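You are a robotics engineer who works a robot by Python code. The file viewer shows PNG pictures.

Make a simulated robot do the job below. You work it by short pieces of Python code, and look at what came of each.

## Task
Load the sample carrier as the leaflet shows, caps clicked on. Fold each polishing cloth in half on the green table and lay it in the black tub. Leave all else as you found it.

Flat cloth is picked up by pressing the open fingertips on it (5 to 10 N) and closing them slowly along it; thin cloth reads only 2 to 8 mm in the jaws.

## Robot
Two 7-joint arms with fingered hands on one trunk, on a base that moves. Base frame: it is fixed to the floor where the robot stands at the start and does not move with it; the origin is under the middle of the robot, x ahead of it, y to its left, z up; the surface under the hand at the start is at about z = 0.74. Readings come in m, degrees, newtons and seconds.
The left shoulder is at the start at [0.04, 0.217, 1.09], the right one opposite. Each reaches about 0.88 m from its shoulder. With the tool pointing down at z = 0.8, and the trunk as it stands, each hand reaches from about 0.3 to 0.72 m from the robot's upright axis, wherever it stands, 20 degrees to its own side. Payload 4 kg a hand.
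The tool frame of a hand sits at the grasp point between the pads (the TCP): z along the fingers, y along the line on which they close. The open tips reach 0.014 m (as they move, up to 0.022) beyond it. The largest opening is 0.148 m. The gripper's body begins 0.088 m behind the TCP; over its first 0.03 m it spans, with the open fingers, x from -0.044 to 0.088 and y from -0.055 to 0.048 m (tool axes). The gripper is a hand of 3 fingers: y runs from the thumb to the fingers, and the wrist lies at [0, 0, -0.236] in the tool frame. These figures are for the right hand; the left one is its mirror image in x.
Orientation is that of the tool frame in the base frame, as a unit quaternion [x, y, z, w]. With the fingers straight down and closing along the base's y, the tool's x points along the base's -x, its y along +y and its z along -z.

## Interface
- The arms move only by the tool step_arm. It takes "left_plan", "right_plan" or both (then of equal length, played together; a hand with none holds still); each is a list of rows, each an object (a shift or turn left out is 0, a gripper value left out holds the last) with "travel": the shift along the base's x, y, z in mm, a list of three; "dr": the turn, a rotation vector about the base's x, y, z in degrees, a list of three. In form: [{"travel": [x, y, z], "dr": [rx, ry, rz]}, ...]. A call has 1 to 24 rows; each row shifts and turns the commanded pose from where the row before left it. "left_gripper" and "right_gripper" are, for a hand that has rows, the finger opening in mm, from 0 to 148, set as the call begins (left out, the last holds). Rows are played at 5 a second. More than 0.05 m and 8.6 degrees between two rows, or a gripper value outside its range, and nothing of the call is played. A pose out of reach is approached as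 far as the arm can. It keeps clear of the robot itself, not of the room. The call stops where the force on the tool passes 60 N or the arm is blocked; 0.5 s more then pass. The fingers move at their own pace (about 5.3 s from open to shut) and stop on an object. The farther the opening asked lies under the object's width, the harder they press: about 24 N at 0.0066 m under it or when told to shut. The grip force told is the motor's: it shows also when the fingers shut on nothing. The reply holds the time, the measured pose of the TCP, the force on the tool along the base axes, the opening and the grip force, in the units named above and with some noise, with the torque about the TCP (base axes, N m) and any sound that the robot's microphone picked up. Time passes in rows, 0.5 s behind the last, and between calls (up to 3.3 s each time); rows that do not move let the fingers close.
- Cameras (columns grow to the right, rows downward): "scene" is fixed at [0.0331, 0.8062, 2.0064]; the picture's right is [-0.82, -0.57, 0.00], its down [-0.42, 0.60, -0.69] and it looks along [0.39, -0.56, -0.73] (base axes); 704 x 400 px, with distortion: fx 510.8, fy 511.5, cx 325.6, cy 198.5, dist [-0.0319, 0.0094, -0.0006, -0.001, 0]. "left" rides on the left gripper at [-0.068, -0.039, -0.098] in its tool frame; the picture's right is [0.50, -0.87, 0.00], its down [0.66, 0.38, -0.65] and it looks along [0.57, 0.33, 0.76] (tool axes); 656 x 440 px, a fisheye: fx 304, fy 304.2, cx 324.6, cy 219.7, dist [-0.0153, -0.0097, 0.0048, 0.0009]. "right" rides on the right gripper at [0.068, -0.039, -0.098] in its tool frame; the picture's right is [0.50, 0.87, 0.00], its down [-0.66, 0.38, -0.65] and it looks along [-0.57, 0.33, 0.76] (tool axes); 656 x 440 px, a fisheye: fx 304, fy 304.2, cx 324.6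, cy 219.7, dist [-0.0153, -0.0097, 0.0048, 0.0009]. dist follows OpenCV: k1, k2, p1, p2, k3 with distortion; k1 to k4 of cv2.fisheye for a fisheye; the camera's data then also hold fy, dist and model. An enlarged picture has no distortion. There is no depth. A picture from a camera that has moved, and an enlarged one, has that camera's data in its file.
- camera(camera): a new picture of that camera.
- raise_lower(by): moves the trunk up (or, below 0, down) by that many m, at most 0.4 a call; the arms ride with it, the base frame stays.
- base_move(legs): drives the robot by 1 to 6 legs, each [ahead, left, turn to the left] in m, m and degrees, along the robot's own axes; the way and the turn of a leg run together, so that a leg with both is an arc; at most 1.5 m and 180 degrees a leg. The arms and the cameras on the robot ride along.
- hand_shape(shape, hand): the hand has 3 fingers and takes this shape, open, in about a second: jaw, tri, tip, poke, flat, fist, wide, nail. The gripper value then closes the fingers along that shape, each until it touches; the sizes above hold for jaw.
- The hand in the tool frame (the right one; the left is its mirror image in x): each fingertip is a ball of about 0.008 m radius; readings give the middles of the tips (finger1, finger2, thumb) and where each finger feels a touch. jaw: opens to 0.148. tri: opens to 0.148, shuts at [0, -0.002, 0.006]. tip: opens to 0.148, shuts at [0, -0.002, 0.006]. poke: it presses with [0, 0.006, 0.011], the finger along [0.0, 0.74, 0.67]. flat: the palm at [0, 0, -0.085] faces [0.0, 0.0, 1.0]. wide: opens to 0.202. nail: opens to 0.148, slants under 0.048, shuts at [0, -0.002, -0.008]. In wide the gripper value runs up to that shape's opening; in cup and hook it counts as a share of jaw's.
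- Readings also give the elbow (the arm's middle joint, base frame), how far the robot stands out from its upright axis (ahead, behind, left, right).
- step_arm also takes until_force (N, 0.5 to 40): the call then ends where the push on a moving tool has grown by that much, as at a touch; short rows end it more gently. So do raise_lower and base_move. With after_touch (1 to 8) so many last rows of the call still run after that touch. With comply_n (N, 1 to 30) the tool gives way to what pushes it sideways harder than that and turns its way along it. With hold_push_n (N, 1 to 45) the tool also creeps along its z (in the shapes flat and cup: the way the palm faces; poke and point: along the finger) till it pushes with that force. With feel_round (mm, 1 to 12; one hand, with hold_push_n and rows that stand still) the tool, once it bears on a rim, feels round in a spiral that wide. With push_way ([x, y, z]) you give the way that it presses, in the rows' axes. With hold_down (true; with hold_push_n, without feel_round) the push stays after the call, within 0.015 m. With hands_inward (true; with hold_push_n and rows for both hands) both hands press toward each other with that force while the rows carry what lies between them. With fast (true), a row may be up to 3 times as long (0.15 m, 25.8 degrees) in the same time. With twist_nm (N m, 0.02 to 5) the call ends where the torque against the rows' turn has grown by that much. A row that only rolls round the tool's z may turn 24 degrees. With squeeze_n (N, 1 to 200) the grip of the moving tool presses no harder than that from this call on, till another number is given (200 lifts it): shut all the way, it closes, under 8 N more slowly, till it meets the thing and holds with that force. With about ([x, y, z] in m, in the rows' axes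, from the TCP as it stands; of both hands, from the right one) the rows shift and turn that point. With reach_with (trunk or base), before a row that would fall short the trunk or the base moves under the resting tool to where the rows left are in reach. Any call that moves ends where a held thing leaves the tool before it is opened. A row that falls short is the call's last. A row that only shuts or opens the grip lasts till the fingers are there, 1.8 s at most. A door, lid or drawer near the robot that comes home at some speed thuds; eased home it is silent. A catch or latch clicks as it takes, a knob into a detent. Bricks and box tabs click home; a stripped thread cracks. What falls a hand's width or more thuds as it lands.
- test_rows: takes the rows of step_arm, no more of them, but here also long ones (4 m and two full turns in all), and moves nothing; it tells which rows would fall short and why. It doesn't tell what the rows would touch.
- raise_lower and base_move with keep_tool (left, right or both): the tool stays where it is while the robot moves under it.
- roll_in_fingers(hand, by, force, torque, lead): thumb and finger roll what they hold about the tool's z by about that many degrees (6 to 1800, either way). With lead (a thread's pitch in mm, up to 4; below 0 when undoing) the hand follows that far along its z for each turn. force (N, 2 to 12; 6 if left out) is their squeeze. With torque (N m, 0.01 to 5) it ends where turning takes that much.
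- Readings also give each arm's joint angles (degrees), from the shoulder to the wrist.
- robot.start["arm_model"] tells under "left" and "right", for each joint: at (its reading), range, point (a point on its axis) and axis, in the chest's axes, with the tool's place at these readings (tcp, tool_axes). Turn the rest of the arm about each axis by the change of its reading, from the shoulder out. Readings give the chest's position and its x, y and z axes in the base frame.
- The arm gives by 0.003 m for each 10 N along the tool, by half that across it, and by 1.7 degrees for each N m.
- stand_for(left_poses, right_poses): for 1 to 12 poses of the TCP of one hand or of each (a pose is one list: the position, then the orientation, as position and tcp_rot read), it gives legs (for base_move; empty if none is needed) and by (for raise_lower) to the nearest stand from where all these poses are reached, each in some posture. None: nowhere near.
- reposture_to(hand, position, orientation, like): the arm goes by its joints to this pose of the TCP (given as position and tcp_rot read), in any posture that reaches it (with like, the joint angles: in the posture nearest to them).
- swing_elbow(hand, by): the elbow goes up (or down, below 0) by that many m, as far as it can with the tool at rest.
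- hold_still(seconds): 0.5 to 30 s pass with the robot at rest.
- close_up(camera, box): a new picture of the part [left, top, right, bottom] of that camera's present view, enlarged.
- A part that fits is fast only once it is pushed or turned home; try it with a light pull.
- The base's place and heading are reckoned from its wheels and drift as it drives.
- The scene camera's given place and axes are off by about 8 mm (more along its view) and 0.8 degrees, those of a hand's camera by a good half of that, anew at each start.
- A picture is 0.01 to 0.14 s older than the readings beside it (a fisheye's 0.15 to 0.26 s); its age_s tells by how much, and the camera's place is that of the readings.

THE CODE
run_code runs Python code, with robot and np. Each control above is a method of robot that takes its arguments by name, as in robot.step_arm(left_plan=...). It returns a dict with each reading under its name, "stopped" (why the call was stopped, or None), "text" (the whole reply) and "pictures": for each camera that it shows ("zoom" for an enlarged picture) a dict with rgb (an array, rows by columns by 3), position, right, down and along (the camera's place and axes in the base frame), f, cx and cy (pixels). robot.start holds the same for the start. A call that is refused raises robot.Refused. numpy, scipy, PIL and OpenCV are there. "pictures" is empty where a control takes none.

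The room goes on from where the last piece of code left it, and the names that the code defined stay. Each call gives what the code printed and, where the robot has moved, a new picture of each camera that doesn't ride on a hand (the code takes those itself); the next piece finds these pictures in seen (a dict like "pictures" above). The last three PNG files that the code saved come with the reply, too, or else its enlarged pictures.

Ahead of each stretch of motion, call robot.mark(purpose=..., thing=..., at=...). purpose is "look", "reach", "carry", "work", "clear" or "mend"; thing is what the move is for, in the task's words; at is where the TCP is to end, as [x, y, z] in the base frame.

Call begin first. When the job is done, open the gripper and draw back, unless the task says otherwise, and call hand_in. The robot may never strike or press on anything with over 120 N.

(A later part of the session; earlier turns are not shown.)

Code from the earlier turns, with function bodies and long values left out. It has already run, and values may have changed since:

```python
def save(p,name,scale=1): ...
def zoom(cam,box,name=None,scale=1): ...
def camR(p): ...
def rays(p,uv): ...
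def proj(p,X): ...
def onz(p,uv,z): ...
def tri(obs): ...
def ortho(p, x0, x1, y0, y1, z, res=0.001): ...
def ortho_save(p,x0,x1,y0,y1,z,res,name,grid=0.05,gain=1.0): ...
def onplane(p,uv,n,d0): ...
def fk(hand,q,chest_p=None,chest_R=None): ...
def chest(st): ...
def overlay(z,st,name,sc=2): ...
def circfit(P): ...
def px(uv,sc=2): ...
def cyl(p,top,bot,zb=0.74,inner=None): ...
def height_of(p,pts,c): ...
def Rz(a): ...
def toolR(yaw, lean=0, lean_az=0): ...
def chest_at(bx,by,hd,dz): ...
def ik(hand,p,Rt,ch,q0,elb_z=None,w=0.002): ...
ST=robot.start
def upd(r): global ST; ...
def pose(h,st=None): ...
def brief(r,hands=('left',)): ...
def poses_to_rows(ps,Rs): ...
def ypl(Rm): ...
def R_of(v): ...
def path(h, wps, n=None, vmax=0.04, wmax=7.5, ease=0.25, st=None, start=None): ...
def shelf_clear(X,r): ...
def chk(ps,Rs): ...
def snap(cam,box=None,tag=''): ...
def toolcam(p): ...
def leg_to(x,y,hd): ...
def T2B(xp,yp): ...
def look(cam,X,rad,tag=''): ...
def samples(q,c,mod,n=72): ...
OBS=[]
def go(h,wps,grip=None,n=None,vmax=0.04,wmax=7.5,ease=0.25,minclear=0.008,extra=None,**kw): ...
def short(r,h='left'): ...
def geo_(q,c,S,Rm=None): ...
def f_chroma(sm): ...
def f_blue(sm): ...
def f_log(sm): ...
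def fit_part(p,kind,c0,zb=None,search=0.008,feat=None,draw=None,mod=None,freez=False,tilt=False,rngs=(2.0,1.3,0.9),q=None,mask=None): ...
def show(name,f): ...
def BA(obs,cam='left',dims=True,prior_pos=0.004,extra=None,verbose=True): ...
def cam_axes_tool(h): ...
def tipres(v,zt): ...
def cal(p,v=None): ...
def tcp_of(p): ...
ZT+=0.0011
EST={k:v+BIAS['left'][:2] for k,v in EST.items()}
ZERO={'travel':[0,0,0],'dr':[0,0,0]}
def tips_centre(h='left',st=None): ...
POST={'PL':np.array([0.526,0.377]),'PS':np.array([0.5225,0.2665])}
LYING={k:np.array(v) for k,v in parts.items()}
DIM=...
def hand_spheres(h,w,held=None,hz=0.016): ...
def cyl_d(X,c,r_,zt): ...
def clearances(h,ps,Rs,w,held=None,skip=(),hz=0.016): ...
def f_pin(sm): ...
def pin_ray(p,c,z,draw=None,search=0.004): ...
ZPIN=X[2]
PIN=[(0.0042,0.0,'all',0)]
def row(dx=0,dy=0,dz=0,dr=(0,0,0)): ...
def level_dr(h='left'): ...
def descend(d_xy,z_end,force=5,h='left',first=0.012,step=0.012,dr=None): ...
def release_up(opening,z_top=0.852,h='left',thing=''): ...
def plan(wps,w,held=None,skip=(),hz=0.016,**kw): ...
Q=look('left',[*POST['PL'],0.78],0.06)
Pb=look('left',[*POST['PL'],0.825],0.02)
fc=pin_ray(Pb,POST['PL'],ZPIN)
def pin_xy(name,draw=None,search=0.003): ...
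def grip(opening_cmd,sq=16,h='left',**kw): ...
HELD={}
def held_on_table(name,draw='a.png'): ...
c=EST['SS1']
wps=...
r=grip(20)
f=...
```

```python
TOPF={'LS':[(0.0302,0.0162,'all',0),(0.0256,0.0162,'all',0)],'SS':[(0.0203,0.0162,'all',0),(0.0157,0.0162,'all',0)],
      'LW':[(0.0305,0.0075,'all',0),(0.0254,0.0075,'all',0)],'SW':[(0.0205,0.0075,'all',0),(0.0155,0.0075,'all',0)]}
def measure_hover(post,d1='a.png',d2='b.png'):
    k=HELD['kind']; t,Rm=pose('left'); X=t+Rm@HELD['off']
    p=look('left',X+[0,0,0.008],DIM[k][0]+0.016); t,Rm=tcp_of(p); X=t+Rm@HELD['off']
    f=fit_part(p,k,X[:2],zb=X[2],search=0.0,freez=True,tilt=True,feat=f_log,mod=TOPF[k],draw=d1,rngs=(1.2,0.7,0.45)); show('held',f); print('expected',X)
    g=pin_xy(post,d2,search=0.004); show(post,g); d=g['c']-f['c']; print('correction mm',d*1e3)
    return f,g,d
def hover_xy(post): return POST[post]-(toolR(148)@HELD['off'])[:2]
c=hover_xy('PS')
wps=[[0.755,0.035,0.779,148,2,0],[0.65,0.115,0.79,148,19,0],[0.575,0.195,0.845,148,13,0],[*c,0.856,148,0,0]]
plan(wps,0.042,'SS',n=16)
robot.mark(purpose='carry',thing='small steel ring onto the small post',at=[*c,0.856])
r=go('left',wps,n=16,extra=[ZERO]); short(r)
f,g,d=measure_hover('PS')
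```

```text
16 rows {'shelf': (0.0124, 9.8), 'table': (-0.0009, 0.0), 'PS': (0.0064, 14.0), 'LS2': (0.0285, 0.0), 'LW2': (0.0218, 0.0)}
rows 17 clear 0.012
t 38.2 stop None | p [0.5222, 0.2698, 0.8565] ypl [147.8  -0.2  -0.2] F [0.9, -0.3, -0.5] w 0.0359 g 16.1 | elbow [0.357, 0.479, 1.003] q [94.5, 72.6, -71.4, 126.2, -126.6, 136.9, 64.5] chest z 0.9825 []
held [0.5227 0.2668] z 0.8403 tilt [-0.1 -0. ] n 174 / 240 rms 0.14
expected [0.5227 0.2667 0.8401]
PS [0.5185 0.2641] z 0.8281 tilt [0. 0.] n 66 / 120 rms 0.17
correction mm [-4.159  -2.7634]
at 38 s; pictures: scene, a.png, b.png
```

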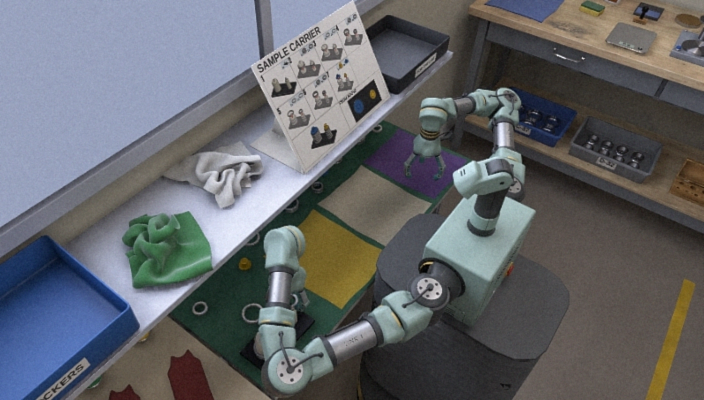

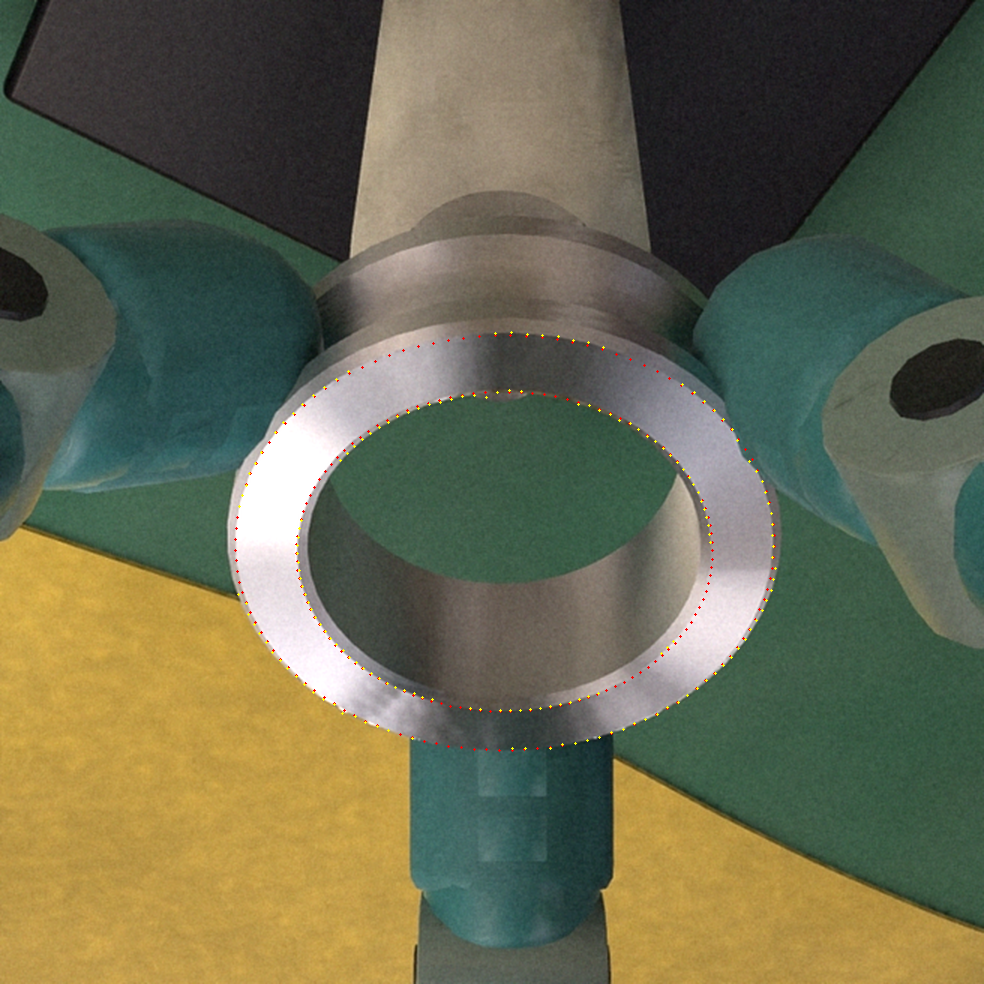

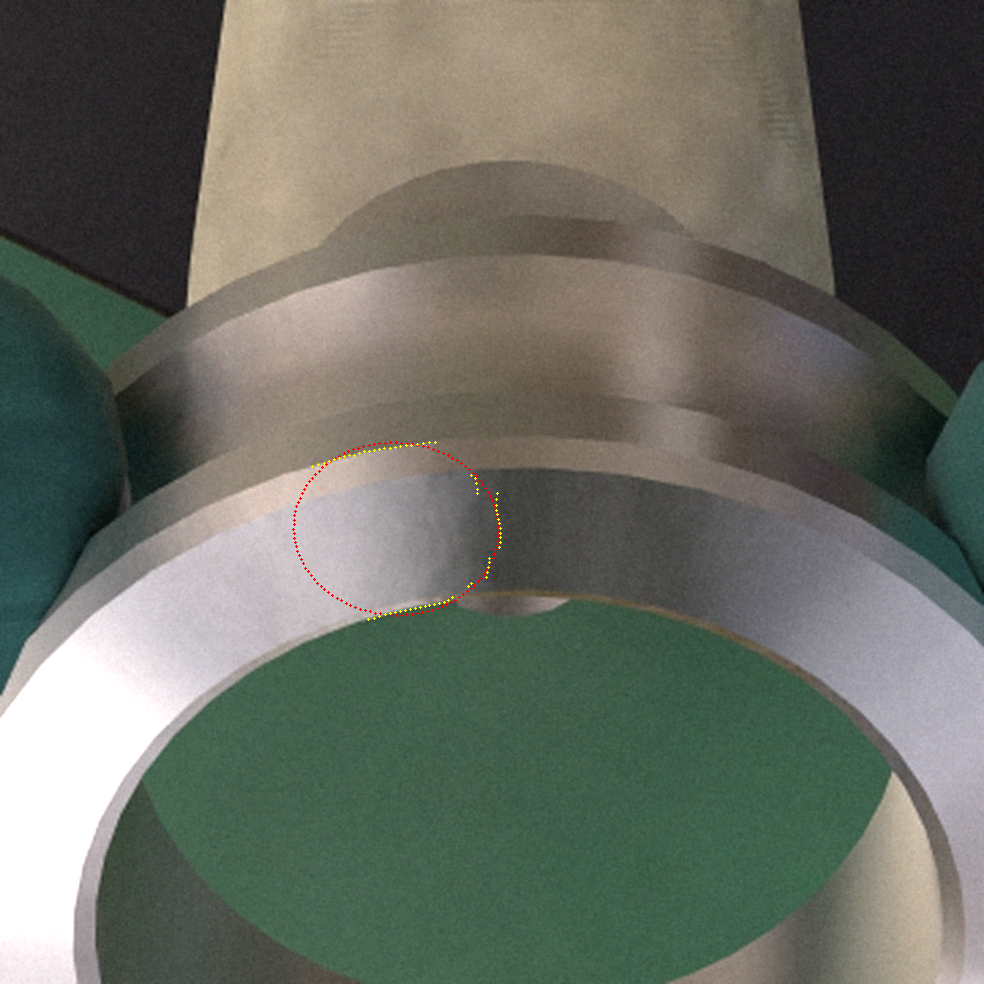

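```python
q=cal(g['p']); u=POST['PS']-q['position'][:2]; u/=np.linalg.norm(u)
P_=onz(q,px([[512,616],[460,603],[567,603]],1.5),ZPIN); print('pin edge',P_, 'centre',P_[0,:2]-0.0042*u, circfit(P_))
for zt in (0.815,0.816,0.817):
    P_=onz(q,px([[322,244],[400,184],[510,160],[620,184],[686,233]],1.5),zt); print(zt,circfit(P_))
pw=look('left',[*POST['PS'],0.775],0.04)
for zp in (0.7497,0.7507):
    fb=fit_part(pw,'post',POST['PS'],zb=zp,mod=[(0.0142,0,'near',1)],feat=f_log,search=0.003,draw='a.png'); show('base',fb); print(2*circfit(onz(cal(pw),fb['E'],zp))[1])
# the large post's top face, from the earlier clear picture
ft=fit_part(Q,'top',[0.5273,0.3734],zb=0.816,mod=[(0.0205,0,'all',0)],feat=f_log,search=0.002,freez=True,draw='b.png',rngs=(1.0,0.6,0.4)); show('top',ft)
for zt in (0.815,0.816,0.817,0.818): print(zt,circfit(onz(cal(Q),ft['E'],zt)))
```

```text
pin edge [[0.5248 0.2625 0.8281]
 [0.5225 0.2621 0.8281]
 [0.5265 0.2642 0.8281]] centre [0.5228 0.2662] (array([0.5229, 0.2662]), np.float64(0.0041219898205719545), np.float64(5.203677180909565e-15))
0.815 (array([0.5227, 0.2661]), np.float64(0.010025228894791502), np.float64(1.460410682696821e-05))
0.816 (array([0.5225, 0.2666]), np.float64(0.009953446336860407), np.float64(1.4499538626488895e-05))
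0.817 (array([0.5222, 0.2671]), np.float64(0.009881663778912858), np.float64(1.4394970426057667e-05))
base [0.5229 0.2663] z 0.7497 tilt [0. 0.] n 56 / 56 rms 0.11
0.028929446432975795
base [0.5227 0.2666] z 0.7507 tilt [0. 0.] n 56 / 56 rms 0.09
0.028827706925418153
top [0.5199 0.3859] z 0.8353 tilt [0. 0.] n 72 / 120 rms 0.06
0.815 (array([0.5259, 0.3755]), np.float64(0.024130821536168735), np.float64(6.091953455270248e-05))
0.816 (array([0.5257, 0.376 ]), np.float64(0.023952403852268662), np.float64(6.046910967833974e-05))
0.817 (array([0.5254, 0.3765]), np.float64(0.02377398616837889), np.float64(6.0018684803975794e-05))
0.818 (array([0.5251, 0.377 ]), np.float64(0.023595568484482007), np.float64(5.956825992961737e-05))
at 38 s; pictures: a.png, b.png
```

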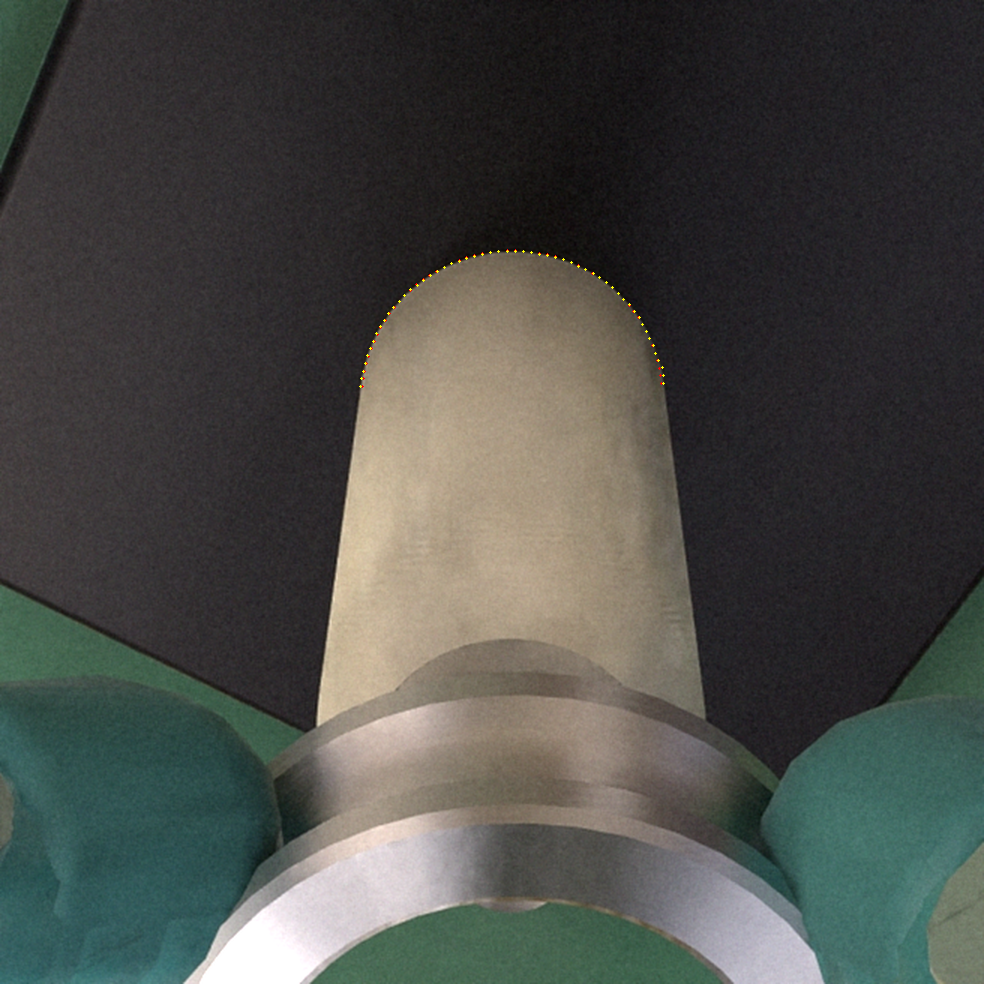

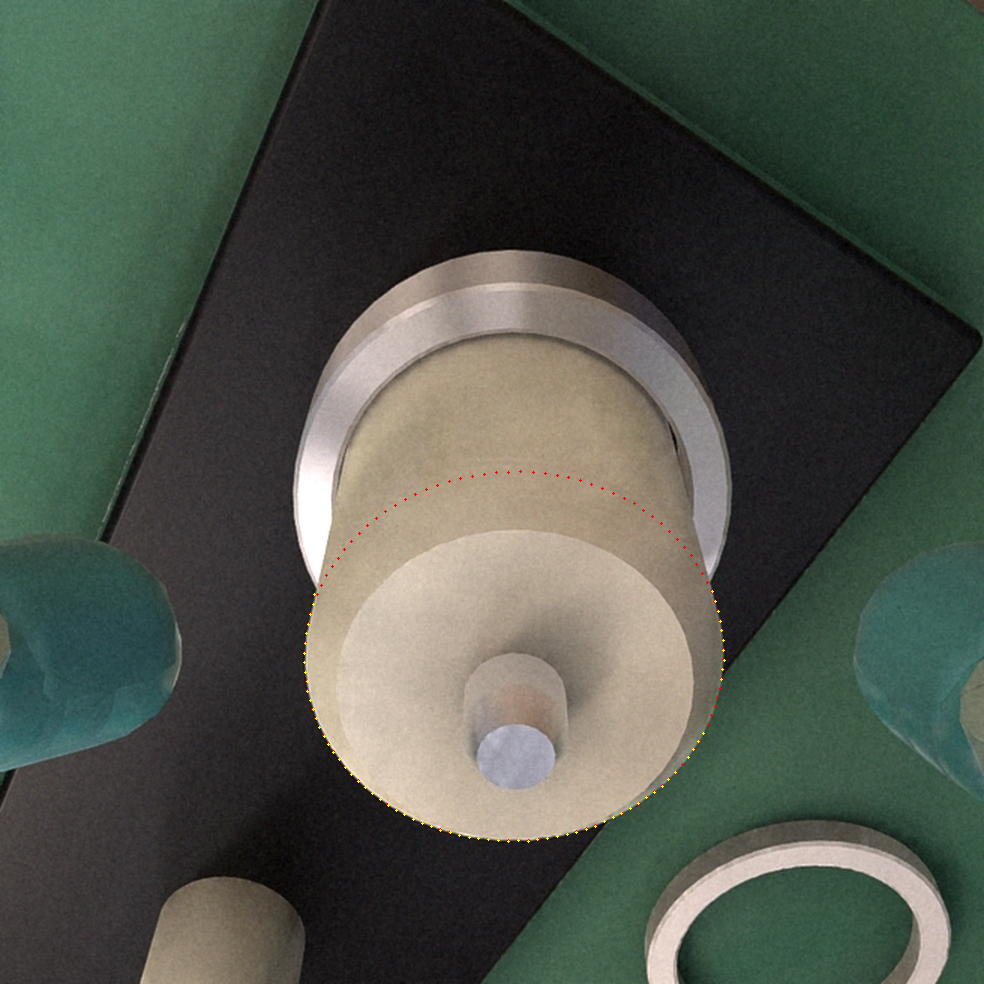

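```python
POST['PS']=np.array([0.5228,0.2663])
def short(r,h='left'):
    ex_=[l for l in r['text'].split('\n') if not l.startswith(('clock','left_','right_','trunk travel','robot x','stands out','chest ','left joints allow','right joints allow'))]
    print('t',r['clock'],'| p',r[h+'_position'],'ypl',ypl(pose(h,r)[1]).round(1),'F',r[h+'_contact_force'],'w',r[h+'_width'],'g',r[h+'_grip_force'],'| elbow',r[h+'_elbow'],'q',r[h+'_joint angles'],'chest z',r['chest position'][2],'base',r['robot x, y, heading'],ex_)
robot.mark(purpose='carry',thing='small steel ring onto the small post',at=[*hover_xy('PS'),0.767])
r=descend(POST['PS']-f['c'],0.764); short(r)
H3=look('left',[*POST['PS'],0.785],0.06); save(H3,'a.png',1.5)
g=pin_xy('PS','b.png'); show('PS',g)
```

```text
t 42.7 | p [0.5222, 0.2692, 0.7684] ypl [147.8   0.3   0.2] F [-0.6, 1.1, 1.8] w 0.0359 g 15.6 | elbow [0.345, 0.484, 0.969] q [79.1, 74.8, -72.2, 130.2, -129.1, 120.4, 74.2] chest z 0.9825 base [0.1591, -0.0674, -1.9] ["stopped in row 8 (left hand): the force on the tool changed by as much as was asked; the commanded pose now lies on the row's line, as far along as the tool got"]
PS [0.5244 0.2663] z 0.8281 tilt [0. 0.] n 47 / 120 rms 0.19
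at 43 s; pictures: scene, a.png, b.png
```

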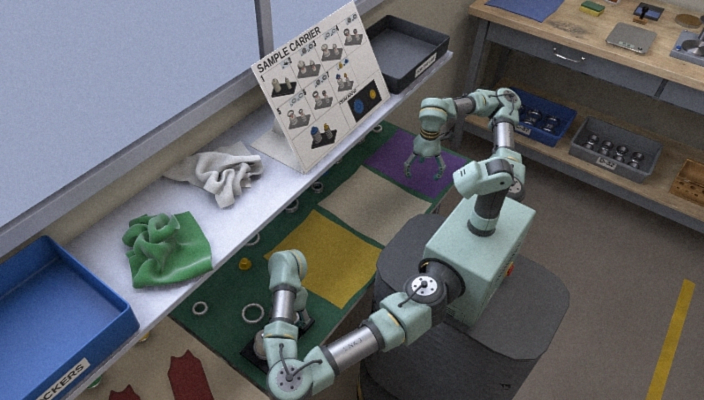

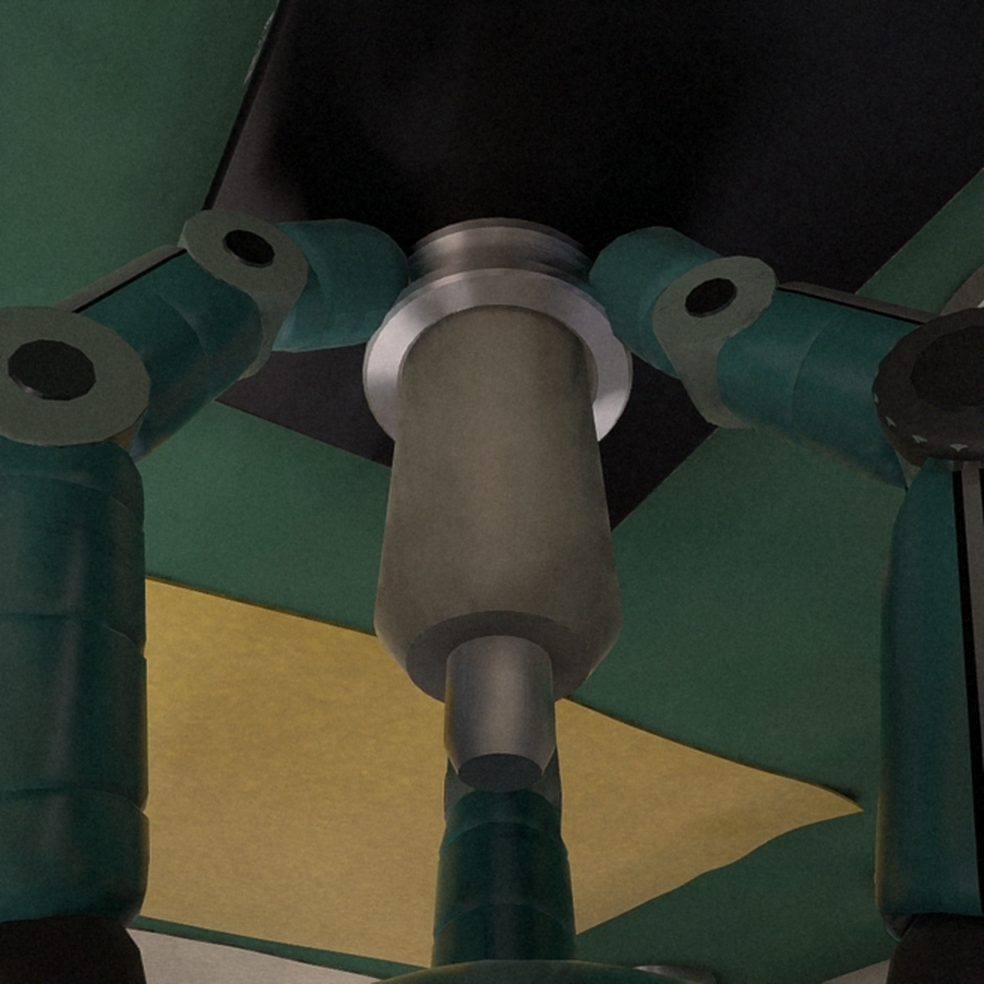

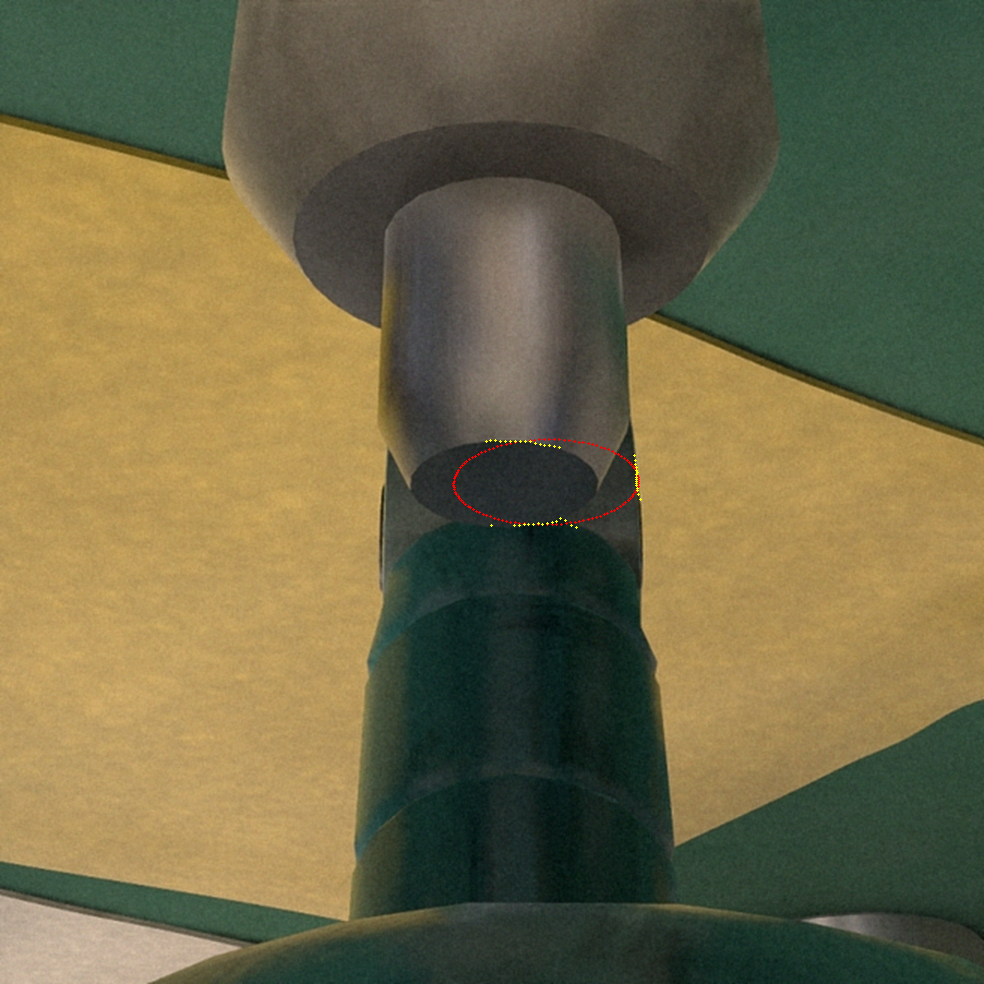

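```python
q=cal(g['p']); d_=rays(q,px([[504,482]],1.5))[0]; t_=((POST['PS']-q['position'][:2])@d_[:2])/(d_[:2]@d_[:2]); print('pin top',q['position']+t_*d_)
_cl=clearances
def plate_d(X):
    u=POST['PL']-POST['PS']; u/=np.linalg.norm(u); v=np.array([u[1],-u[0]]); D=X[:,:2]-POST['PS']
    a=np.abs(D@u-0.059)-0.102; b=np.abs(D@v)-0.051; c=X[:,2]-0.751; M=np.c_[a,b,c]
    return np.where((M>0).any(1),np.linalg.norm(np.maximum(M,0),axis=1),M.max(1))
def clearances(h,ps,Rs,w,held=None,skip=(),hz=0.016):
    out=_cl(h,ps,Rs,w,held,skip,hz); S=hand_spheres(h,w,held,hz)
    v=[(plate_d(p+S[:,:3]@Rm.T)-S[:,3]).min() for p,Rm in zip(ps,Rs)]
    if min(v)<0.03: out['plate']=(round(float(min(v)),4),int(np.argmin(v)))
    return out
r=release_up(71,0.850,thing='small steel ring'); short(r)
save(look('left',[*POST['PS'],0.78],0.06),'a.png',1.5)
c=EST['LW1']
wps=[[0.575,0.292,0.856,148,13,0],[0.622,0.307,0.818,148,20,0],[c[0]+0.002,c[1],0.782,148,7,0],[*c,0.762,148,0,0]]
plan(wps,0.071,vmax=0.025,wmax=6)
```

```text
pin top [0.5223 0.266  0.8284]
t 45.1 | p [0.5228, 0.2689, 0.8499] ypl [147.8   0.3   0.2] F [0.0, -0.4, 0.3] w 0.0707 g 0.1 | elbow [0.357, 0.479, 0.999] q [92.3, 72.6, -70.2, 126.9, -127.4, 136.2, 65.4] chest z 0.9825 base [0.1591, -0.0674, -1.9] []
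12 rows {'shelf': (0.0121, 8.5), 'table': (0.0083, 12.0), 'PL': (0.0288, 7.8), 'PS': (0.0096, 3.0), 'LW1': (0.0069, 12.0), 'plate': (0.0035, 12)}
at 45 s; pictures: scene, a.png
```

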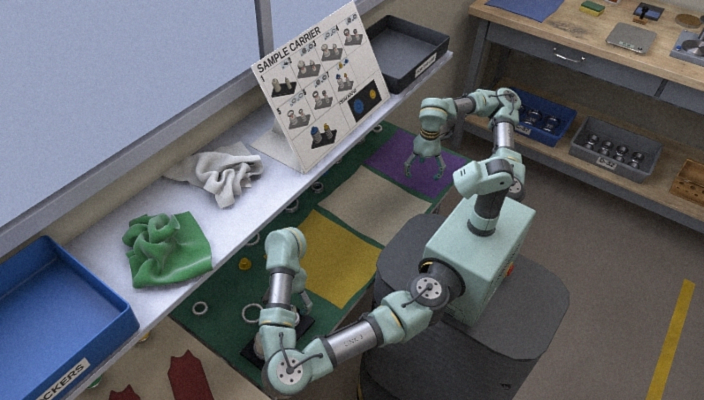

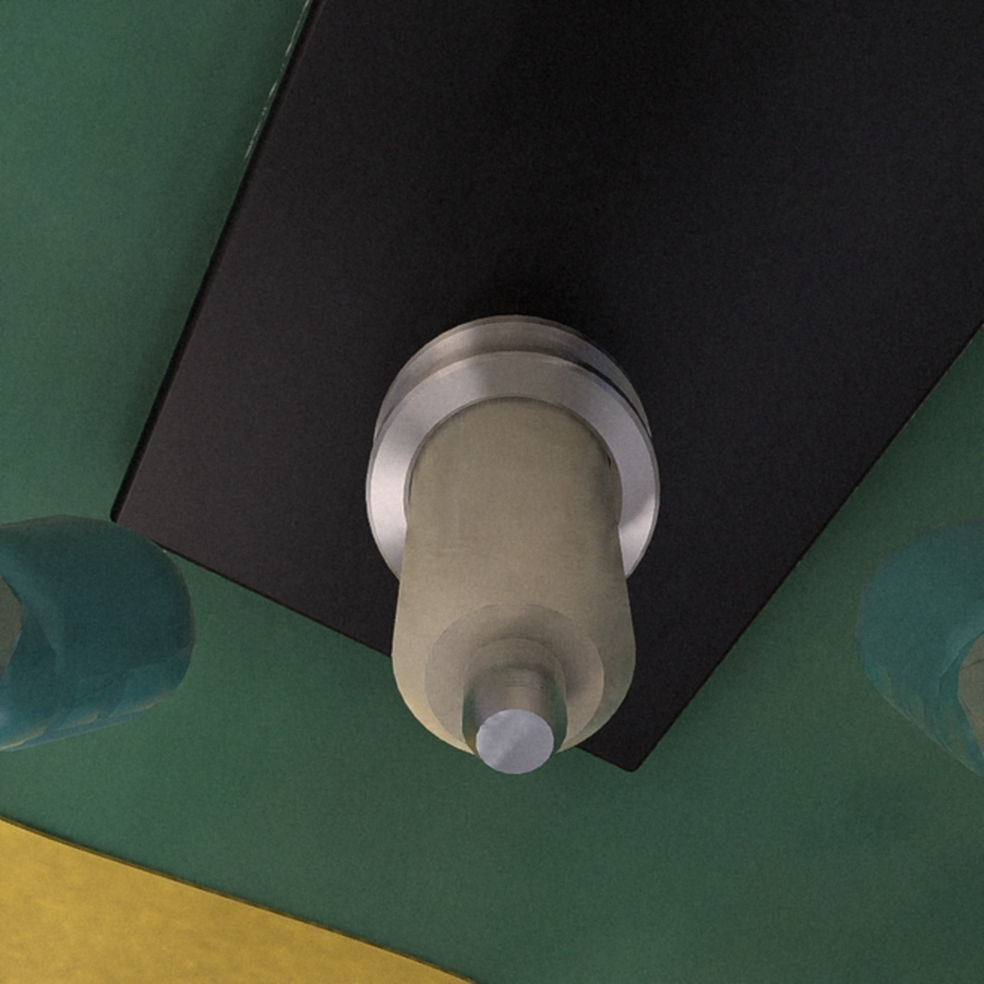

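```python
ZPIN=0.8283
wps=[[0.575,0.292,0.858,148,13,0],[0.624,0.307,0.82,148,21,0],[c[0]+0.004,c[1],0.783,148,8,0],[c[0]+0.001,c[1],0.764,148,0,0]]
plan(wps,0.071,vmax=0.025,wmax=6)
robot.mark(purpose='reach',thing='large spacer',at=[*c,ZT+0.014])
r=go('left',wps,vmax=0.025,wmax=6,extra=[ZERO]); short(r)
def lying(name,search=0.005,draw='a.png',freez=True):
    k=name[:2]; p=look('left',[*LYING[name],ZT+0.006],DIM[k][0]+0.014,name); f=fit_part(p,k,LYING[name],search=search,freez=freez,draw=draw); f['name']=name; show(name,f); return f
f=lying('LW1'); save(snap('left'),'b.png',1.5)
```

```text
12 rows {'shelf': (0.0128, 8.2), 'table': (0.0103, 12.0), 'PL': (0.0294, 7.5), 'PS': (0.011, 3.0), 'LW1': (0.0075, 12.0), 'plate': (0.0053, 12)}
rows 13 clear 0.013
t 48.0 | p [0.6306, 0.3084, 0.7641] ypl [148.    0.1  -0.1] F [0.3, -0.6, 0.3] w 0.0707 g 0.1 | elbow [0.394, 0.459, 0.966] q [81.8, 66.1, -75.3, 103.6, -132.8, 120.5, 56.0] chest z 0.9825 base [0.1591, -0.0674, -1.9] []
LW1 [0.6285 0.3088] z 0.7377 tilt [0. 0.] n 210 / 216 rms 0.11
at 48 s; pictures: scene, a.png, b.png
```

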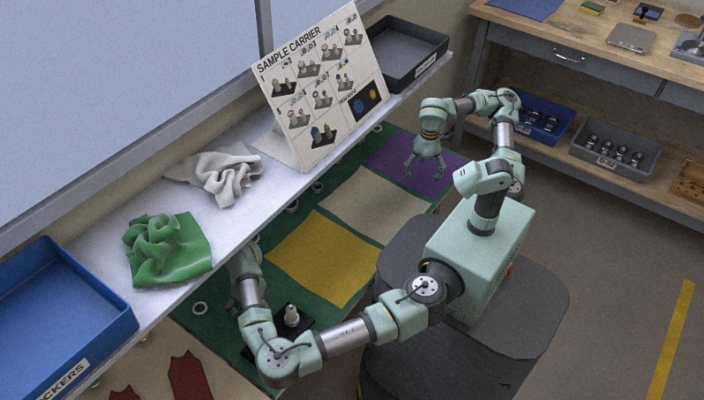

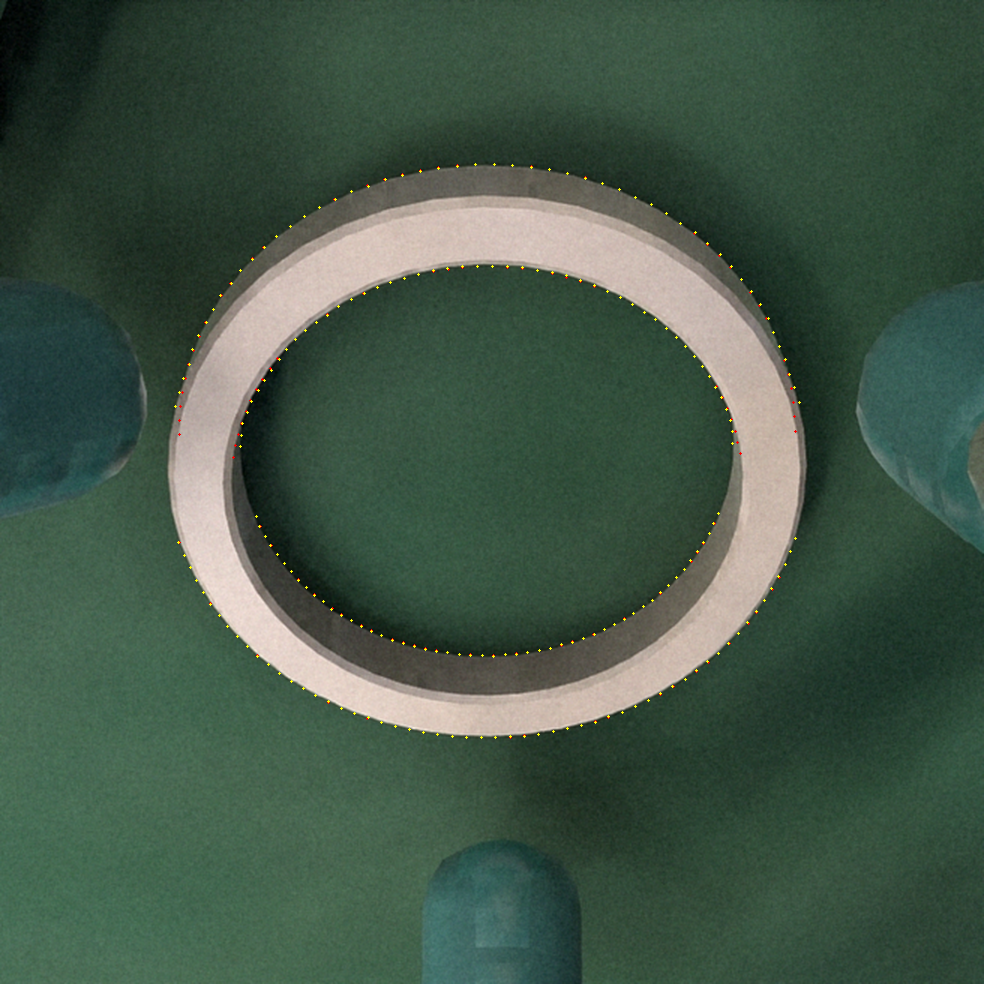

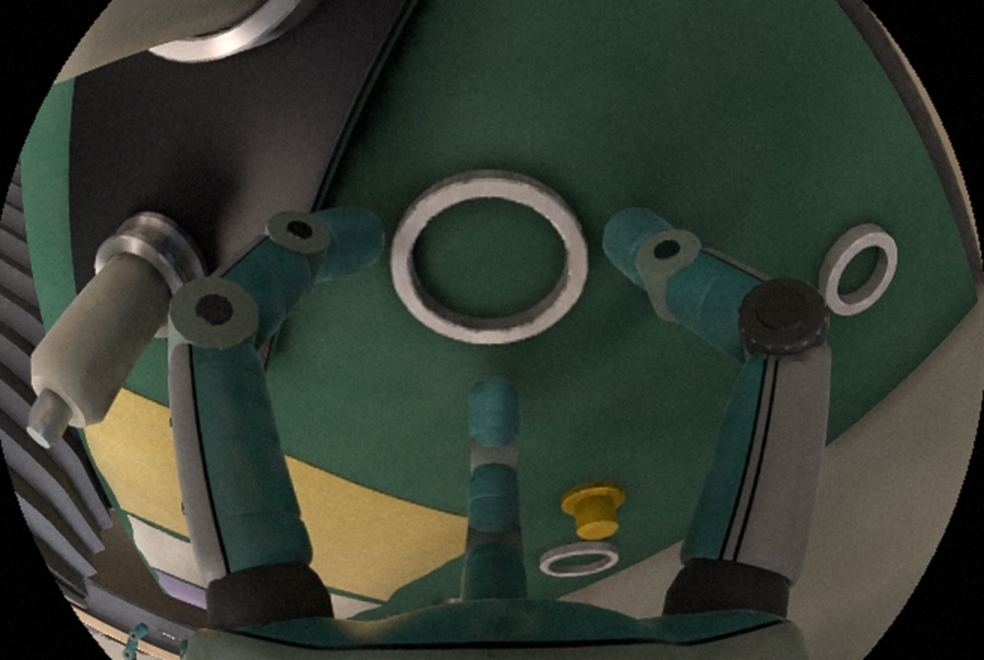

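```python
def touch_down(c,z_end=0.749,force=3.5,h='left'):
    p=pose(h)[0]; d=np.array(c)-p[:2]; rem=p[2]-0.003-z_end; n=int(np.ceil(rem/0.004))
    return upd(robot.step_arm(**{h+'_plan':[row(d[0],d[1],-0.003,level_dr(h))]+[row(0,0,-rem/n)]*n},until_force=force))
robot.mark(purpose='reach',thing='large spacer',at=[*f['c'],0.753])
r=touch_down(f['c']+[0.0004,0.0006]); short(r); print(r.get('left_touch'))
r=grip(40,sq=9); short(r); f=held_on_table('LW1')
```

```text
t 49.5 | p [0.6289, 0.3092, 0.7554] ypl [148.1   0.1  -0.1] F [0.4, -0.4, 1.9] w 0.0699 g 0.1 | elbow [0.392, 0.46, 0.962] q [80.3, 66.4, -75.1, 103.8, -132.7, 119.0, 56.8] chest z 0.9825 base [0.1591, -0.0674, -1.9] ["stopped in row 5 (left hand): the force on the tool changed by as much as was asked; the commanded pose now lies on the row's line, as far along as the tool got"]
[[-0.0401, 0.0218, 0.0127], None, None]
t 50.6 | p [0.6292, 0.3093, 0.7553] ypl [148.1  -0.3  -0. ] F [-0.2, 0.0, 1.2] w 0.0559 g 8.7 | elbow [0.394, 0.46, 0.962] q [80.5, 66.2, -75.3, 103.5, -132.7, 119.3, 56.5] chest z 0.9825 base [0.1591, -0.0674, -1.9] []
LW1 [0.6289 0.3064] z 0.7385 tilt [0. 0.] n 191 / 216 rms 0.10
in the tool frame [0.0013 0.0025 0.0167] tips (array([0.0003, 0.001 ]), np.float64(0.036064131429245985), array([0.006 , 0.0056, 0.0069])) touch [[-0.0268, 0.0171, 0.0079], [0.0272, 0.0159, 0.0074], [-0.0017, -0.0295, 0.0063]]
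at 51 s; pictures: scene, a.png
```

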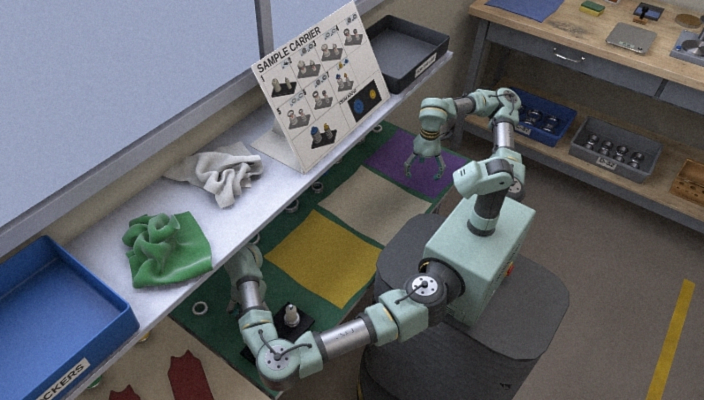

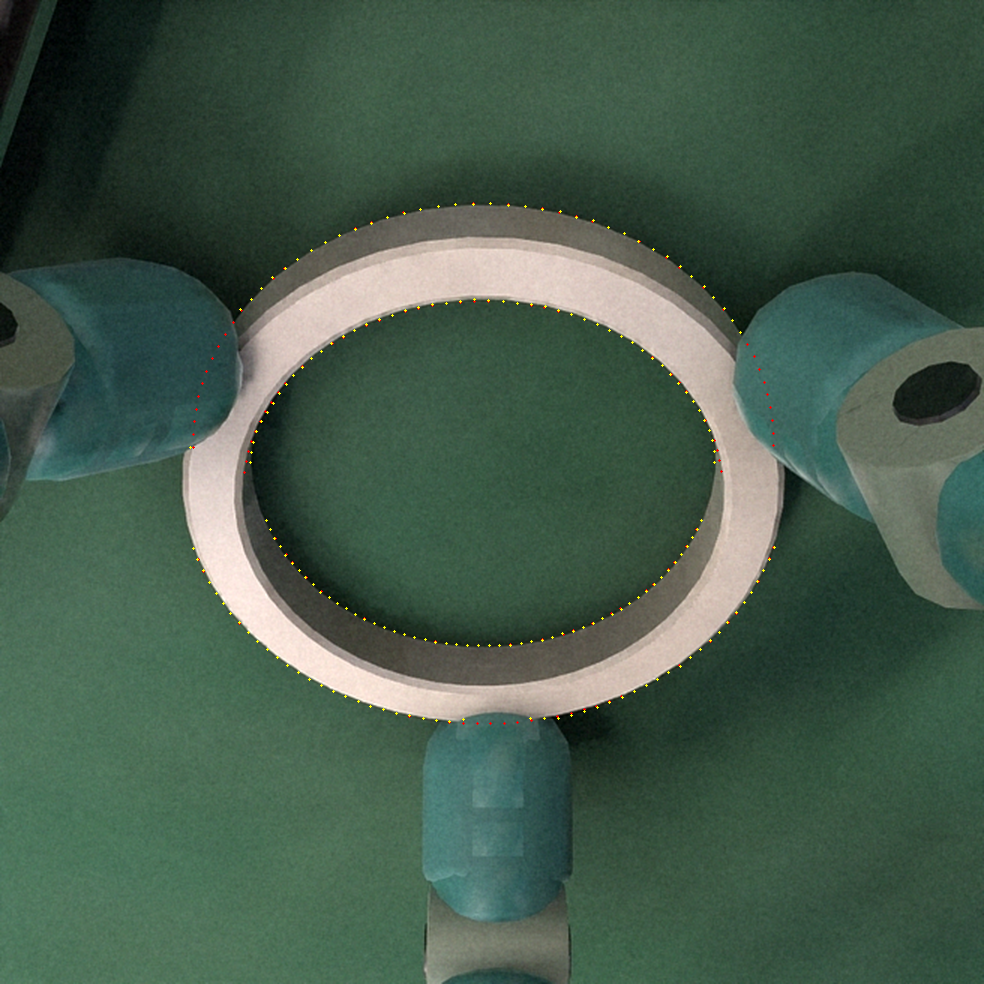

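```python
LYING.pop('LW1'); c=hover_xy('PL')
wps=[[0.631,0.309,0.772,148,2,0],[0.633,0.315,0.80,148,14,0],[0.62,0.345,0.845,148,22,0],[0.572,0.37,0.866,148,12,0],[*c,0.855,148,0,0]]
plan(wps,0.062,'LW',vmax=0.025,wmax=6)
robot.mark(purpose='carry',thing='large spacer onto the large post',at=[*c,0.855])
r=go('left',wps,vmax=0.025,wmax=6,extra=[ZERO]); short(r); print(r.get('left_touch'))
f,g,d=measure_hover('PL')
```

```text
13 rows {'shelf': (0.007, 4.8), 'table': (-0.0, 0.0), 'PL': (0.0114, 9.5), 'PS': (0.0291, 2.8), 'plate': (0.0039, 0)}
Traceback (most recent call last):
  File "code38", line 6, in <module>
    r=go('left',wps,vmax=0.025,wmax=6,extra=[ZERO]); short(r); print(r.get('left_touch'))
  File "code20", line 4, in go
    assert c>=minclear,('shelf clearance',c)
           ^^^^^^^^^^^
AssertionError: ('shelf clearance', np.float64(0.007321416221715553))
at 51 s; pictures: none, as the robot has not moved
```

```python
wps=[[0.632,0.309,0.770,148,3,0],[0.634,0.315,0.797,148,18,0],[0.622,0.345,0.845,148,24,0],[0.572,0.37,0.866,148,12.5,0],[*c,0.855,148,0,0]]
plan(wps,0.062,'LW',vmax=0.025,wmax=6)
r=go('left',wps,vmax=0.025,wmax=6,extra=[ZERO]); short(r); print(r.get('left_touch'))
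f,g,d=measure_hover('PL')
```

```text
14 rows {'shelf': (0.0197, 5.8), 'table': (-0.0, 0.0), 'PL': (0.0114, 10.2), 'PS': (0.0286, 3.8), 'plate': (0.0039, 0)}
rows 15 clear 0.020
t 53.9 | p [0.5264, 0.3778, 0.8554] ypl [148.   -0.   -0.1] F [0.3, -0.4, 0.0] w 0.0559 g 8.9 | elbow [0.293, 0.501, 0.994] q [89.4, 83.3, -67.6, 114.0, -136.1, 141.8, 37.3] chest z 0.9825 base [0.1591, -0.0674, -1.9] []
[[-0.0273, 0.0169, 0.008], [0.0268, 0.0157, 0.0069], [-0.0002, -0.0285, 0.0068]]
held [0.5262 0.3746] z 0.8381 tilt [ 0.3 -0.7] n 158 / 240 rms 0.17
expected [0.5263 0.3749 0.8386]
PL [0.5259 0.3748] z 0.8283 tilt [0. 0.] n 118 / 120 rms 0.07
correction mm [-0.3178  0.1192]
at 54 s; pictures: scene, a.png, b.png
```

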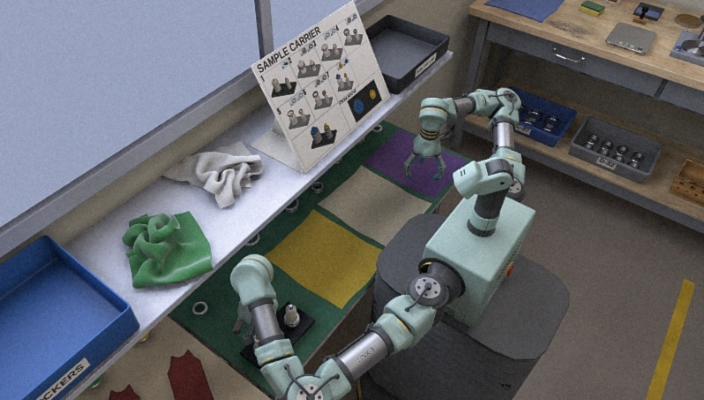

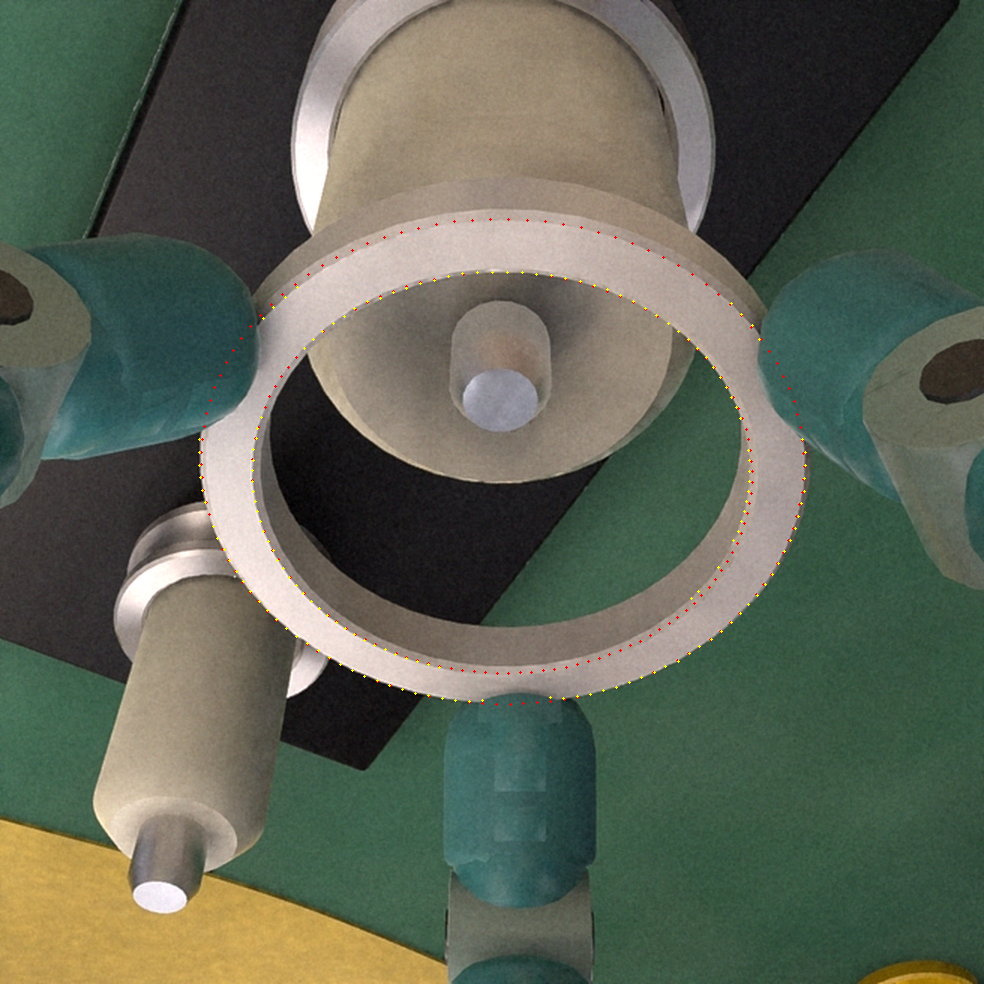

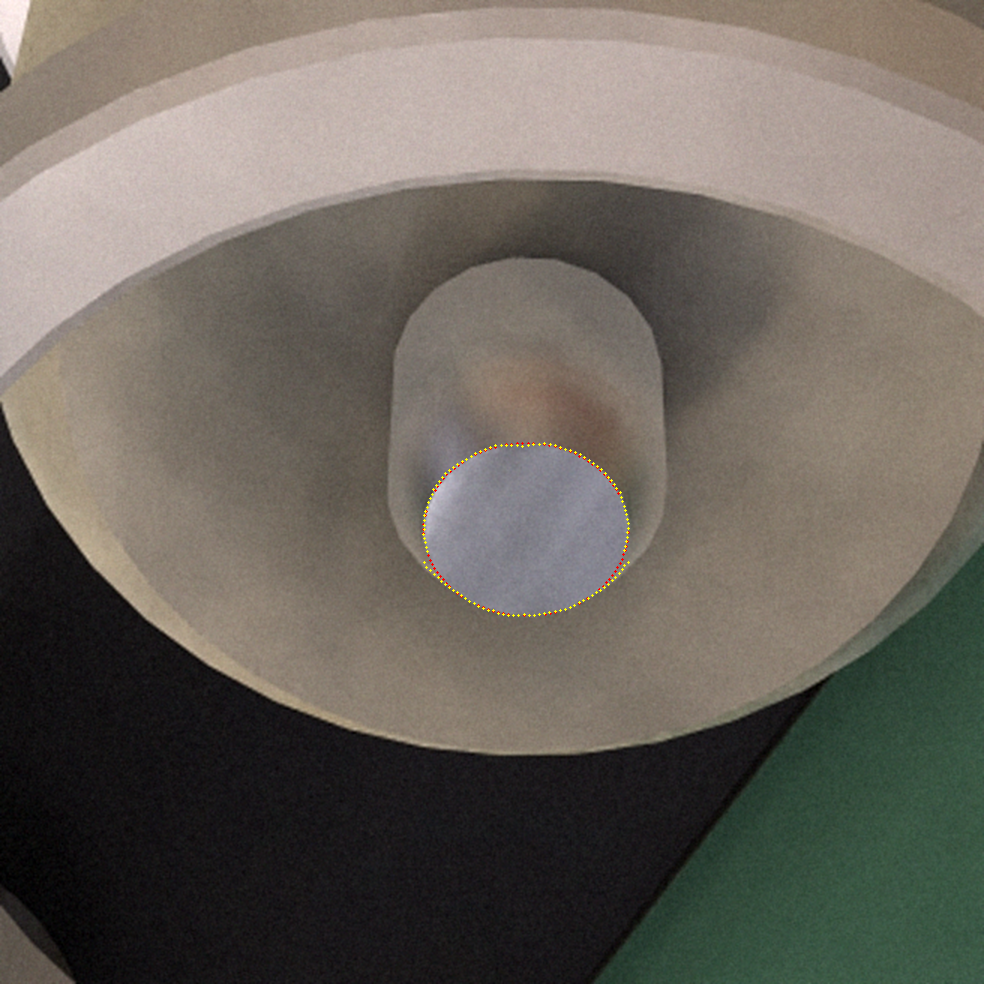

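```python
POST['PL']=g['c'].copy()
robot.mark(purpose='carry',thing='large spacer onto the large post',at=[*hover_xy('PL'),0.784])
r=descend(d,0.781,force=4); short(r)
assert r['left_position'][2]<0.788
r=release_up(71,0.850,thing='large spacer'); short(r)
save(look('left',[*POST['PL'],0.785],0.055),'a.png',1.5)
PICK=np.array([0,0.0017])
c=EST['SW1']+[-0.001,0]+PICK
wps=[[0.578,0.377,0.862,148,14,0],[0.64,0.378,0.835,148,27,0],[0.70,0.382,0.785,148,17,0],[c[0]-0.008,c[1],0.772,148,2,0],[*c,0.763,148,0,0]]
plan(wps,0.056,vmax=0.033,wmax=7)
```

```text
t 57.7 | p [0.5257, 0.377, 0.7854] ypl [148.    0.3   0.2] F [0.0, 0.3, 0.3] w 0.0562 g 8.8 | elbow [0.277, 0.504, 0.982] q [77.6, 86.0, -68.9, 117.5, -128.6, 121.1, 50.4] chest z 0.9825 base [0.1591, -0.0674, -1.9] ["stopped in row 7 (left hand): the force on the tool changed by as much as was asked; the commanded pose now lies on the row's line, as far along as the tool got"]
t 59.8 | p [0.5259, 0.3772, 0.8494] ypl [148.    0.3   0.2] F [-0.3, 0.1, 0.1] w 0.0714 g 0.1 | elbow [0.291, 0.501, 0.992] q [86.5, 83.7, -65.5, 114.9, -135.5, 139.9, 38.9] chest z 0.9825 base [0.1591, -0.0674, -1.9] []
13 rows {'shelf': (0.0137, 7.5), 'table': (0.0093, 13.0), 'PL': (0.0085, 3.2), 'SW1': (0.0075, 13.0)}
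at 60 s; pictures: scene, a.png
```

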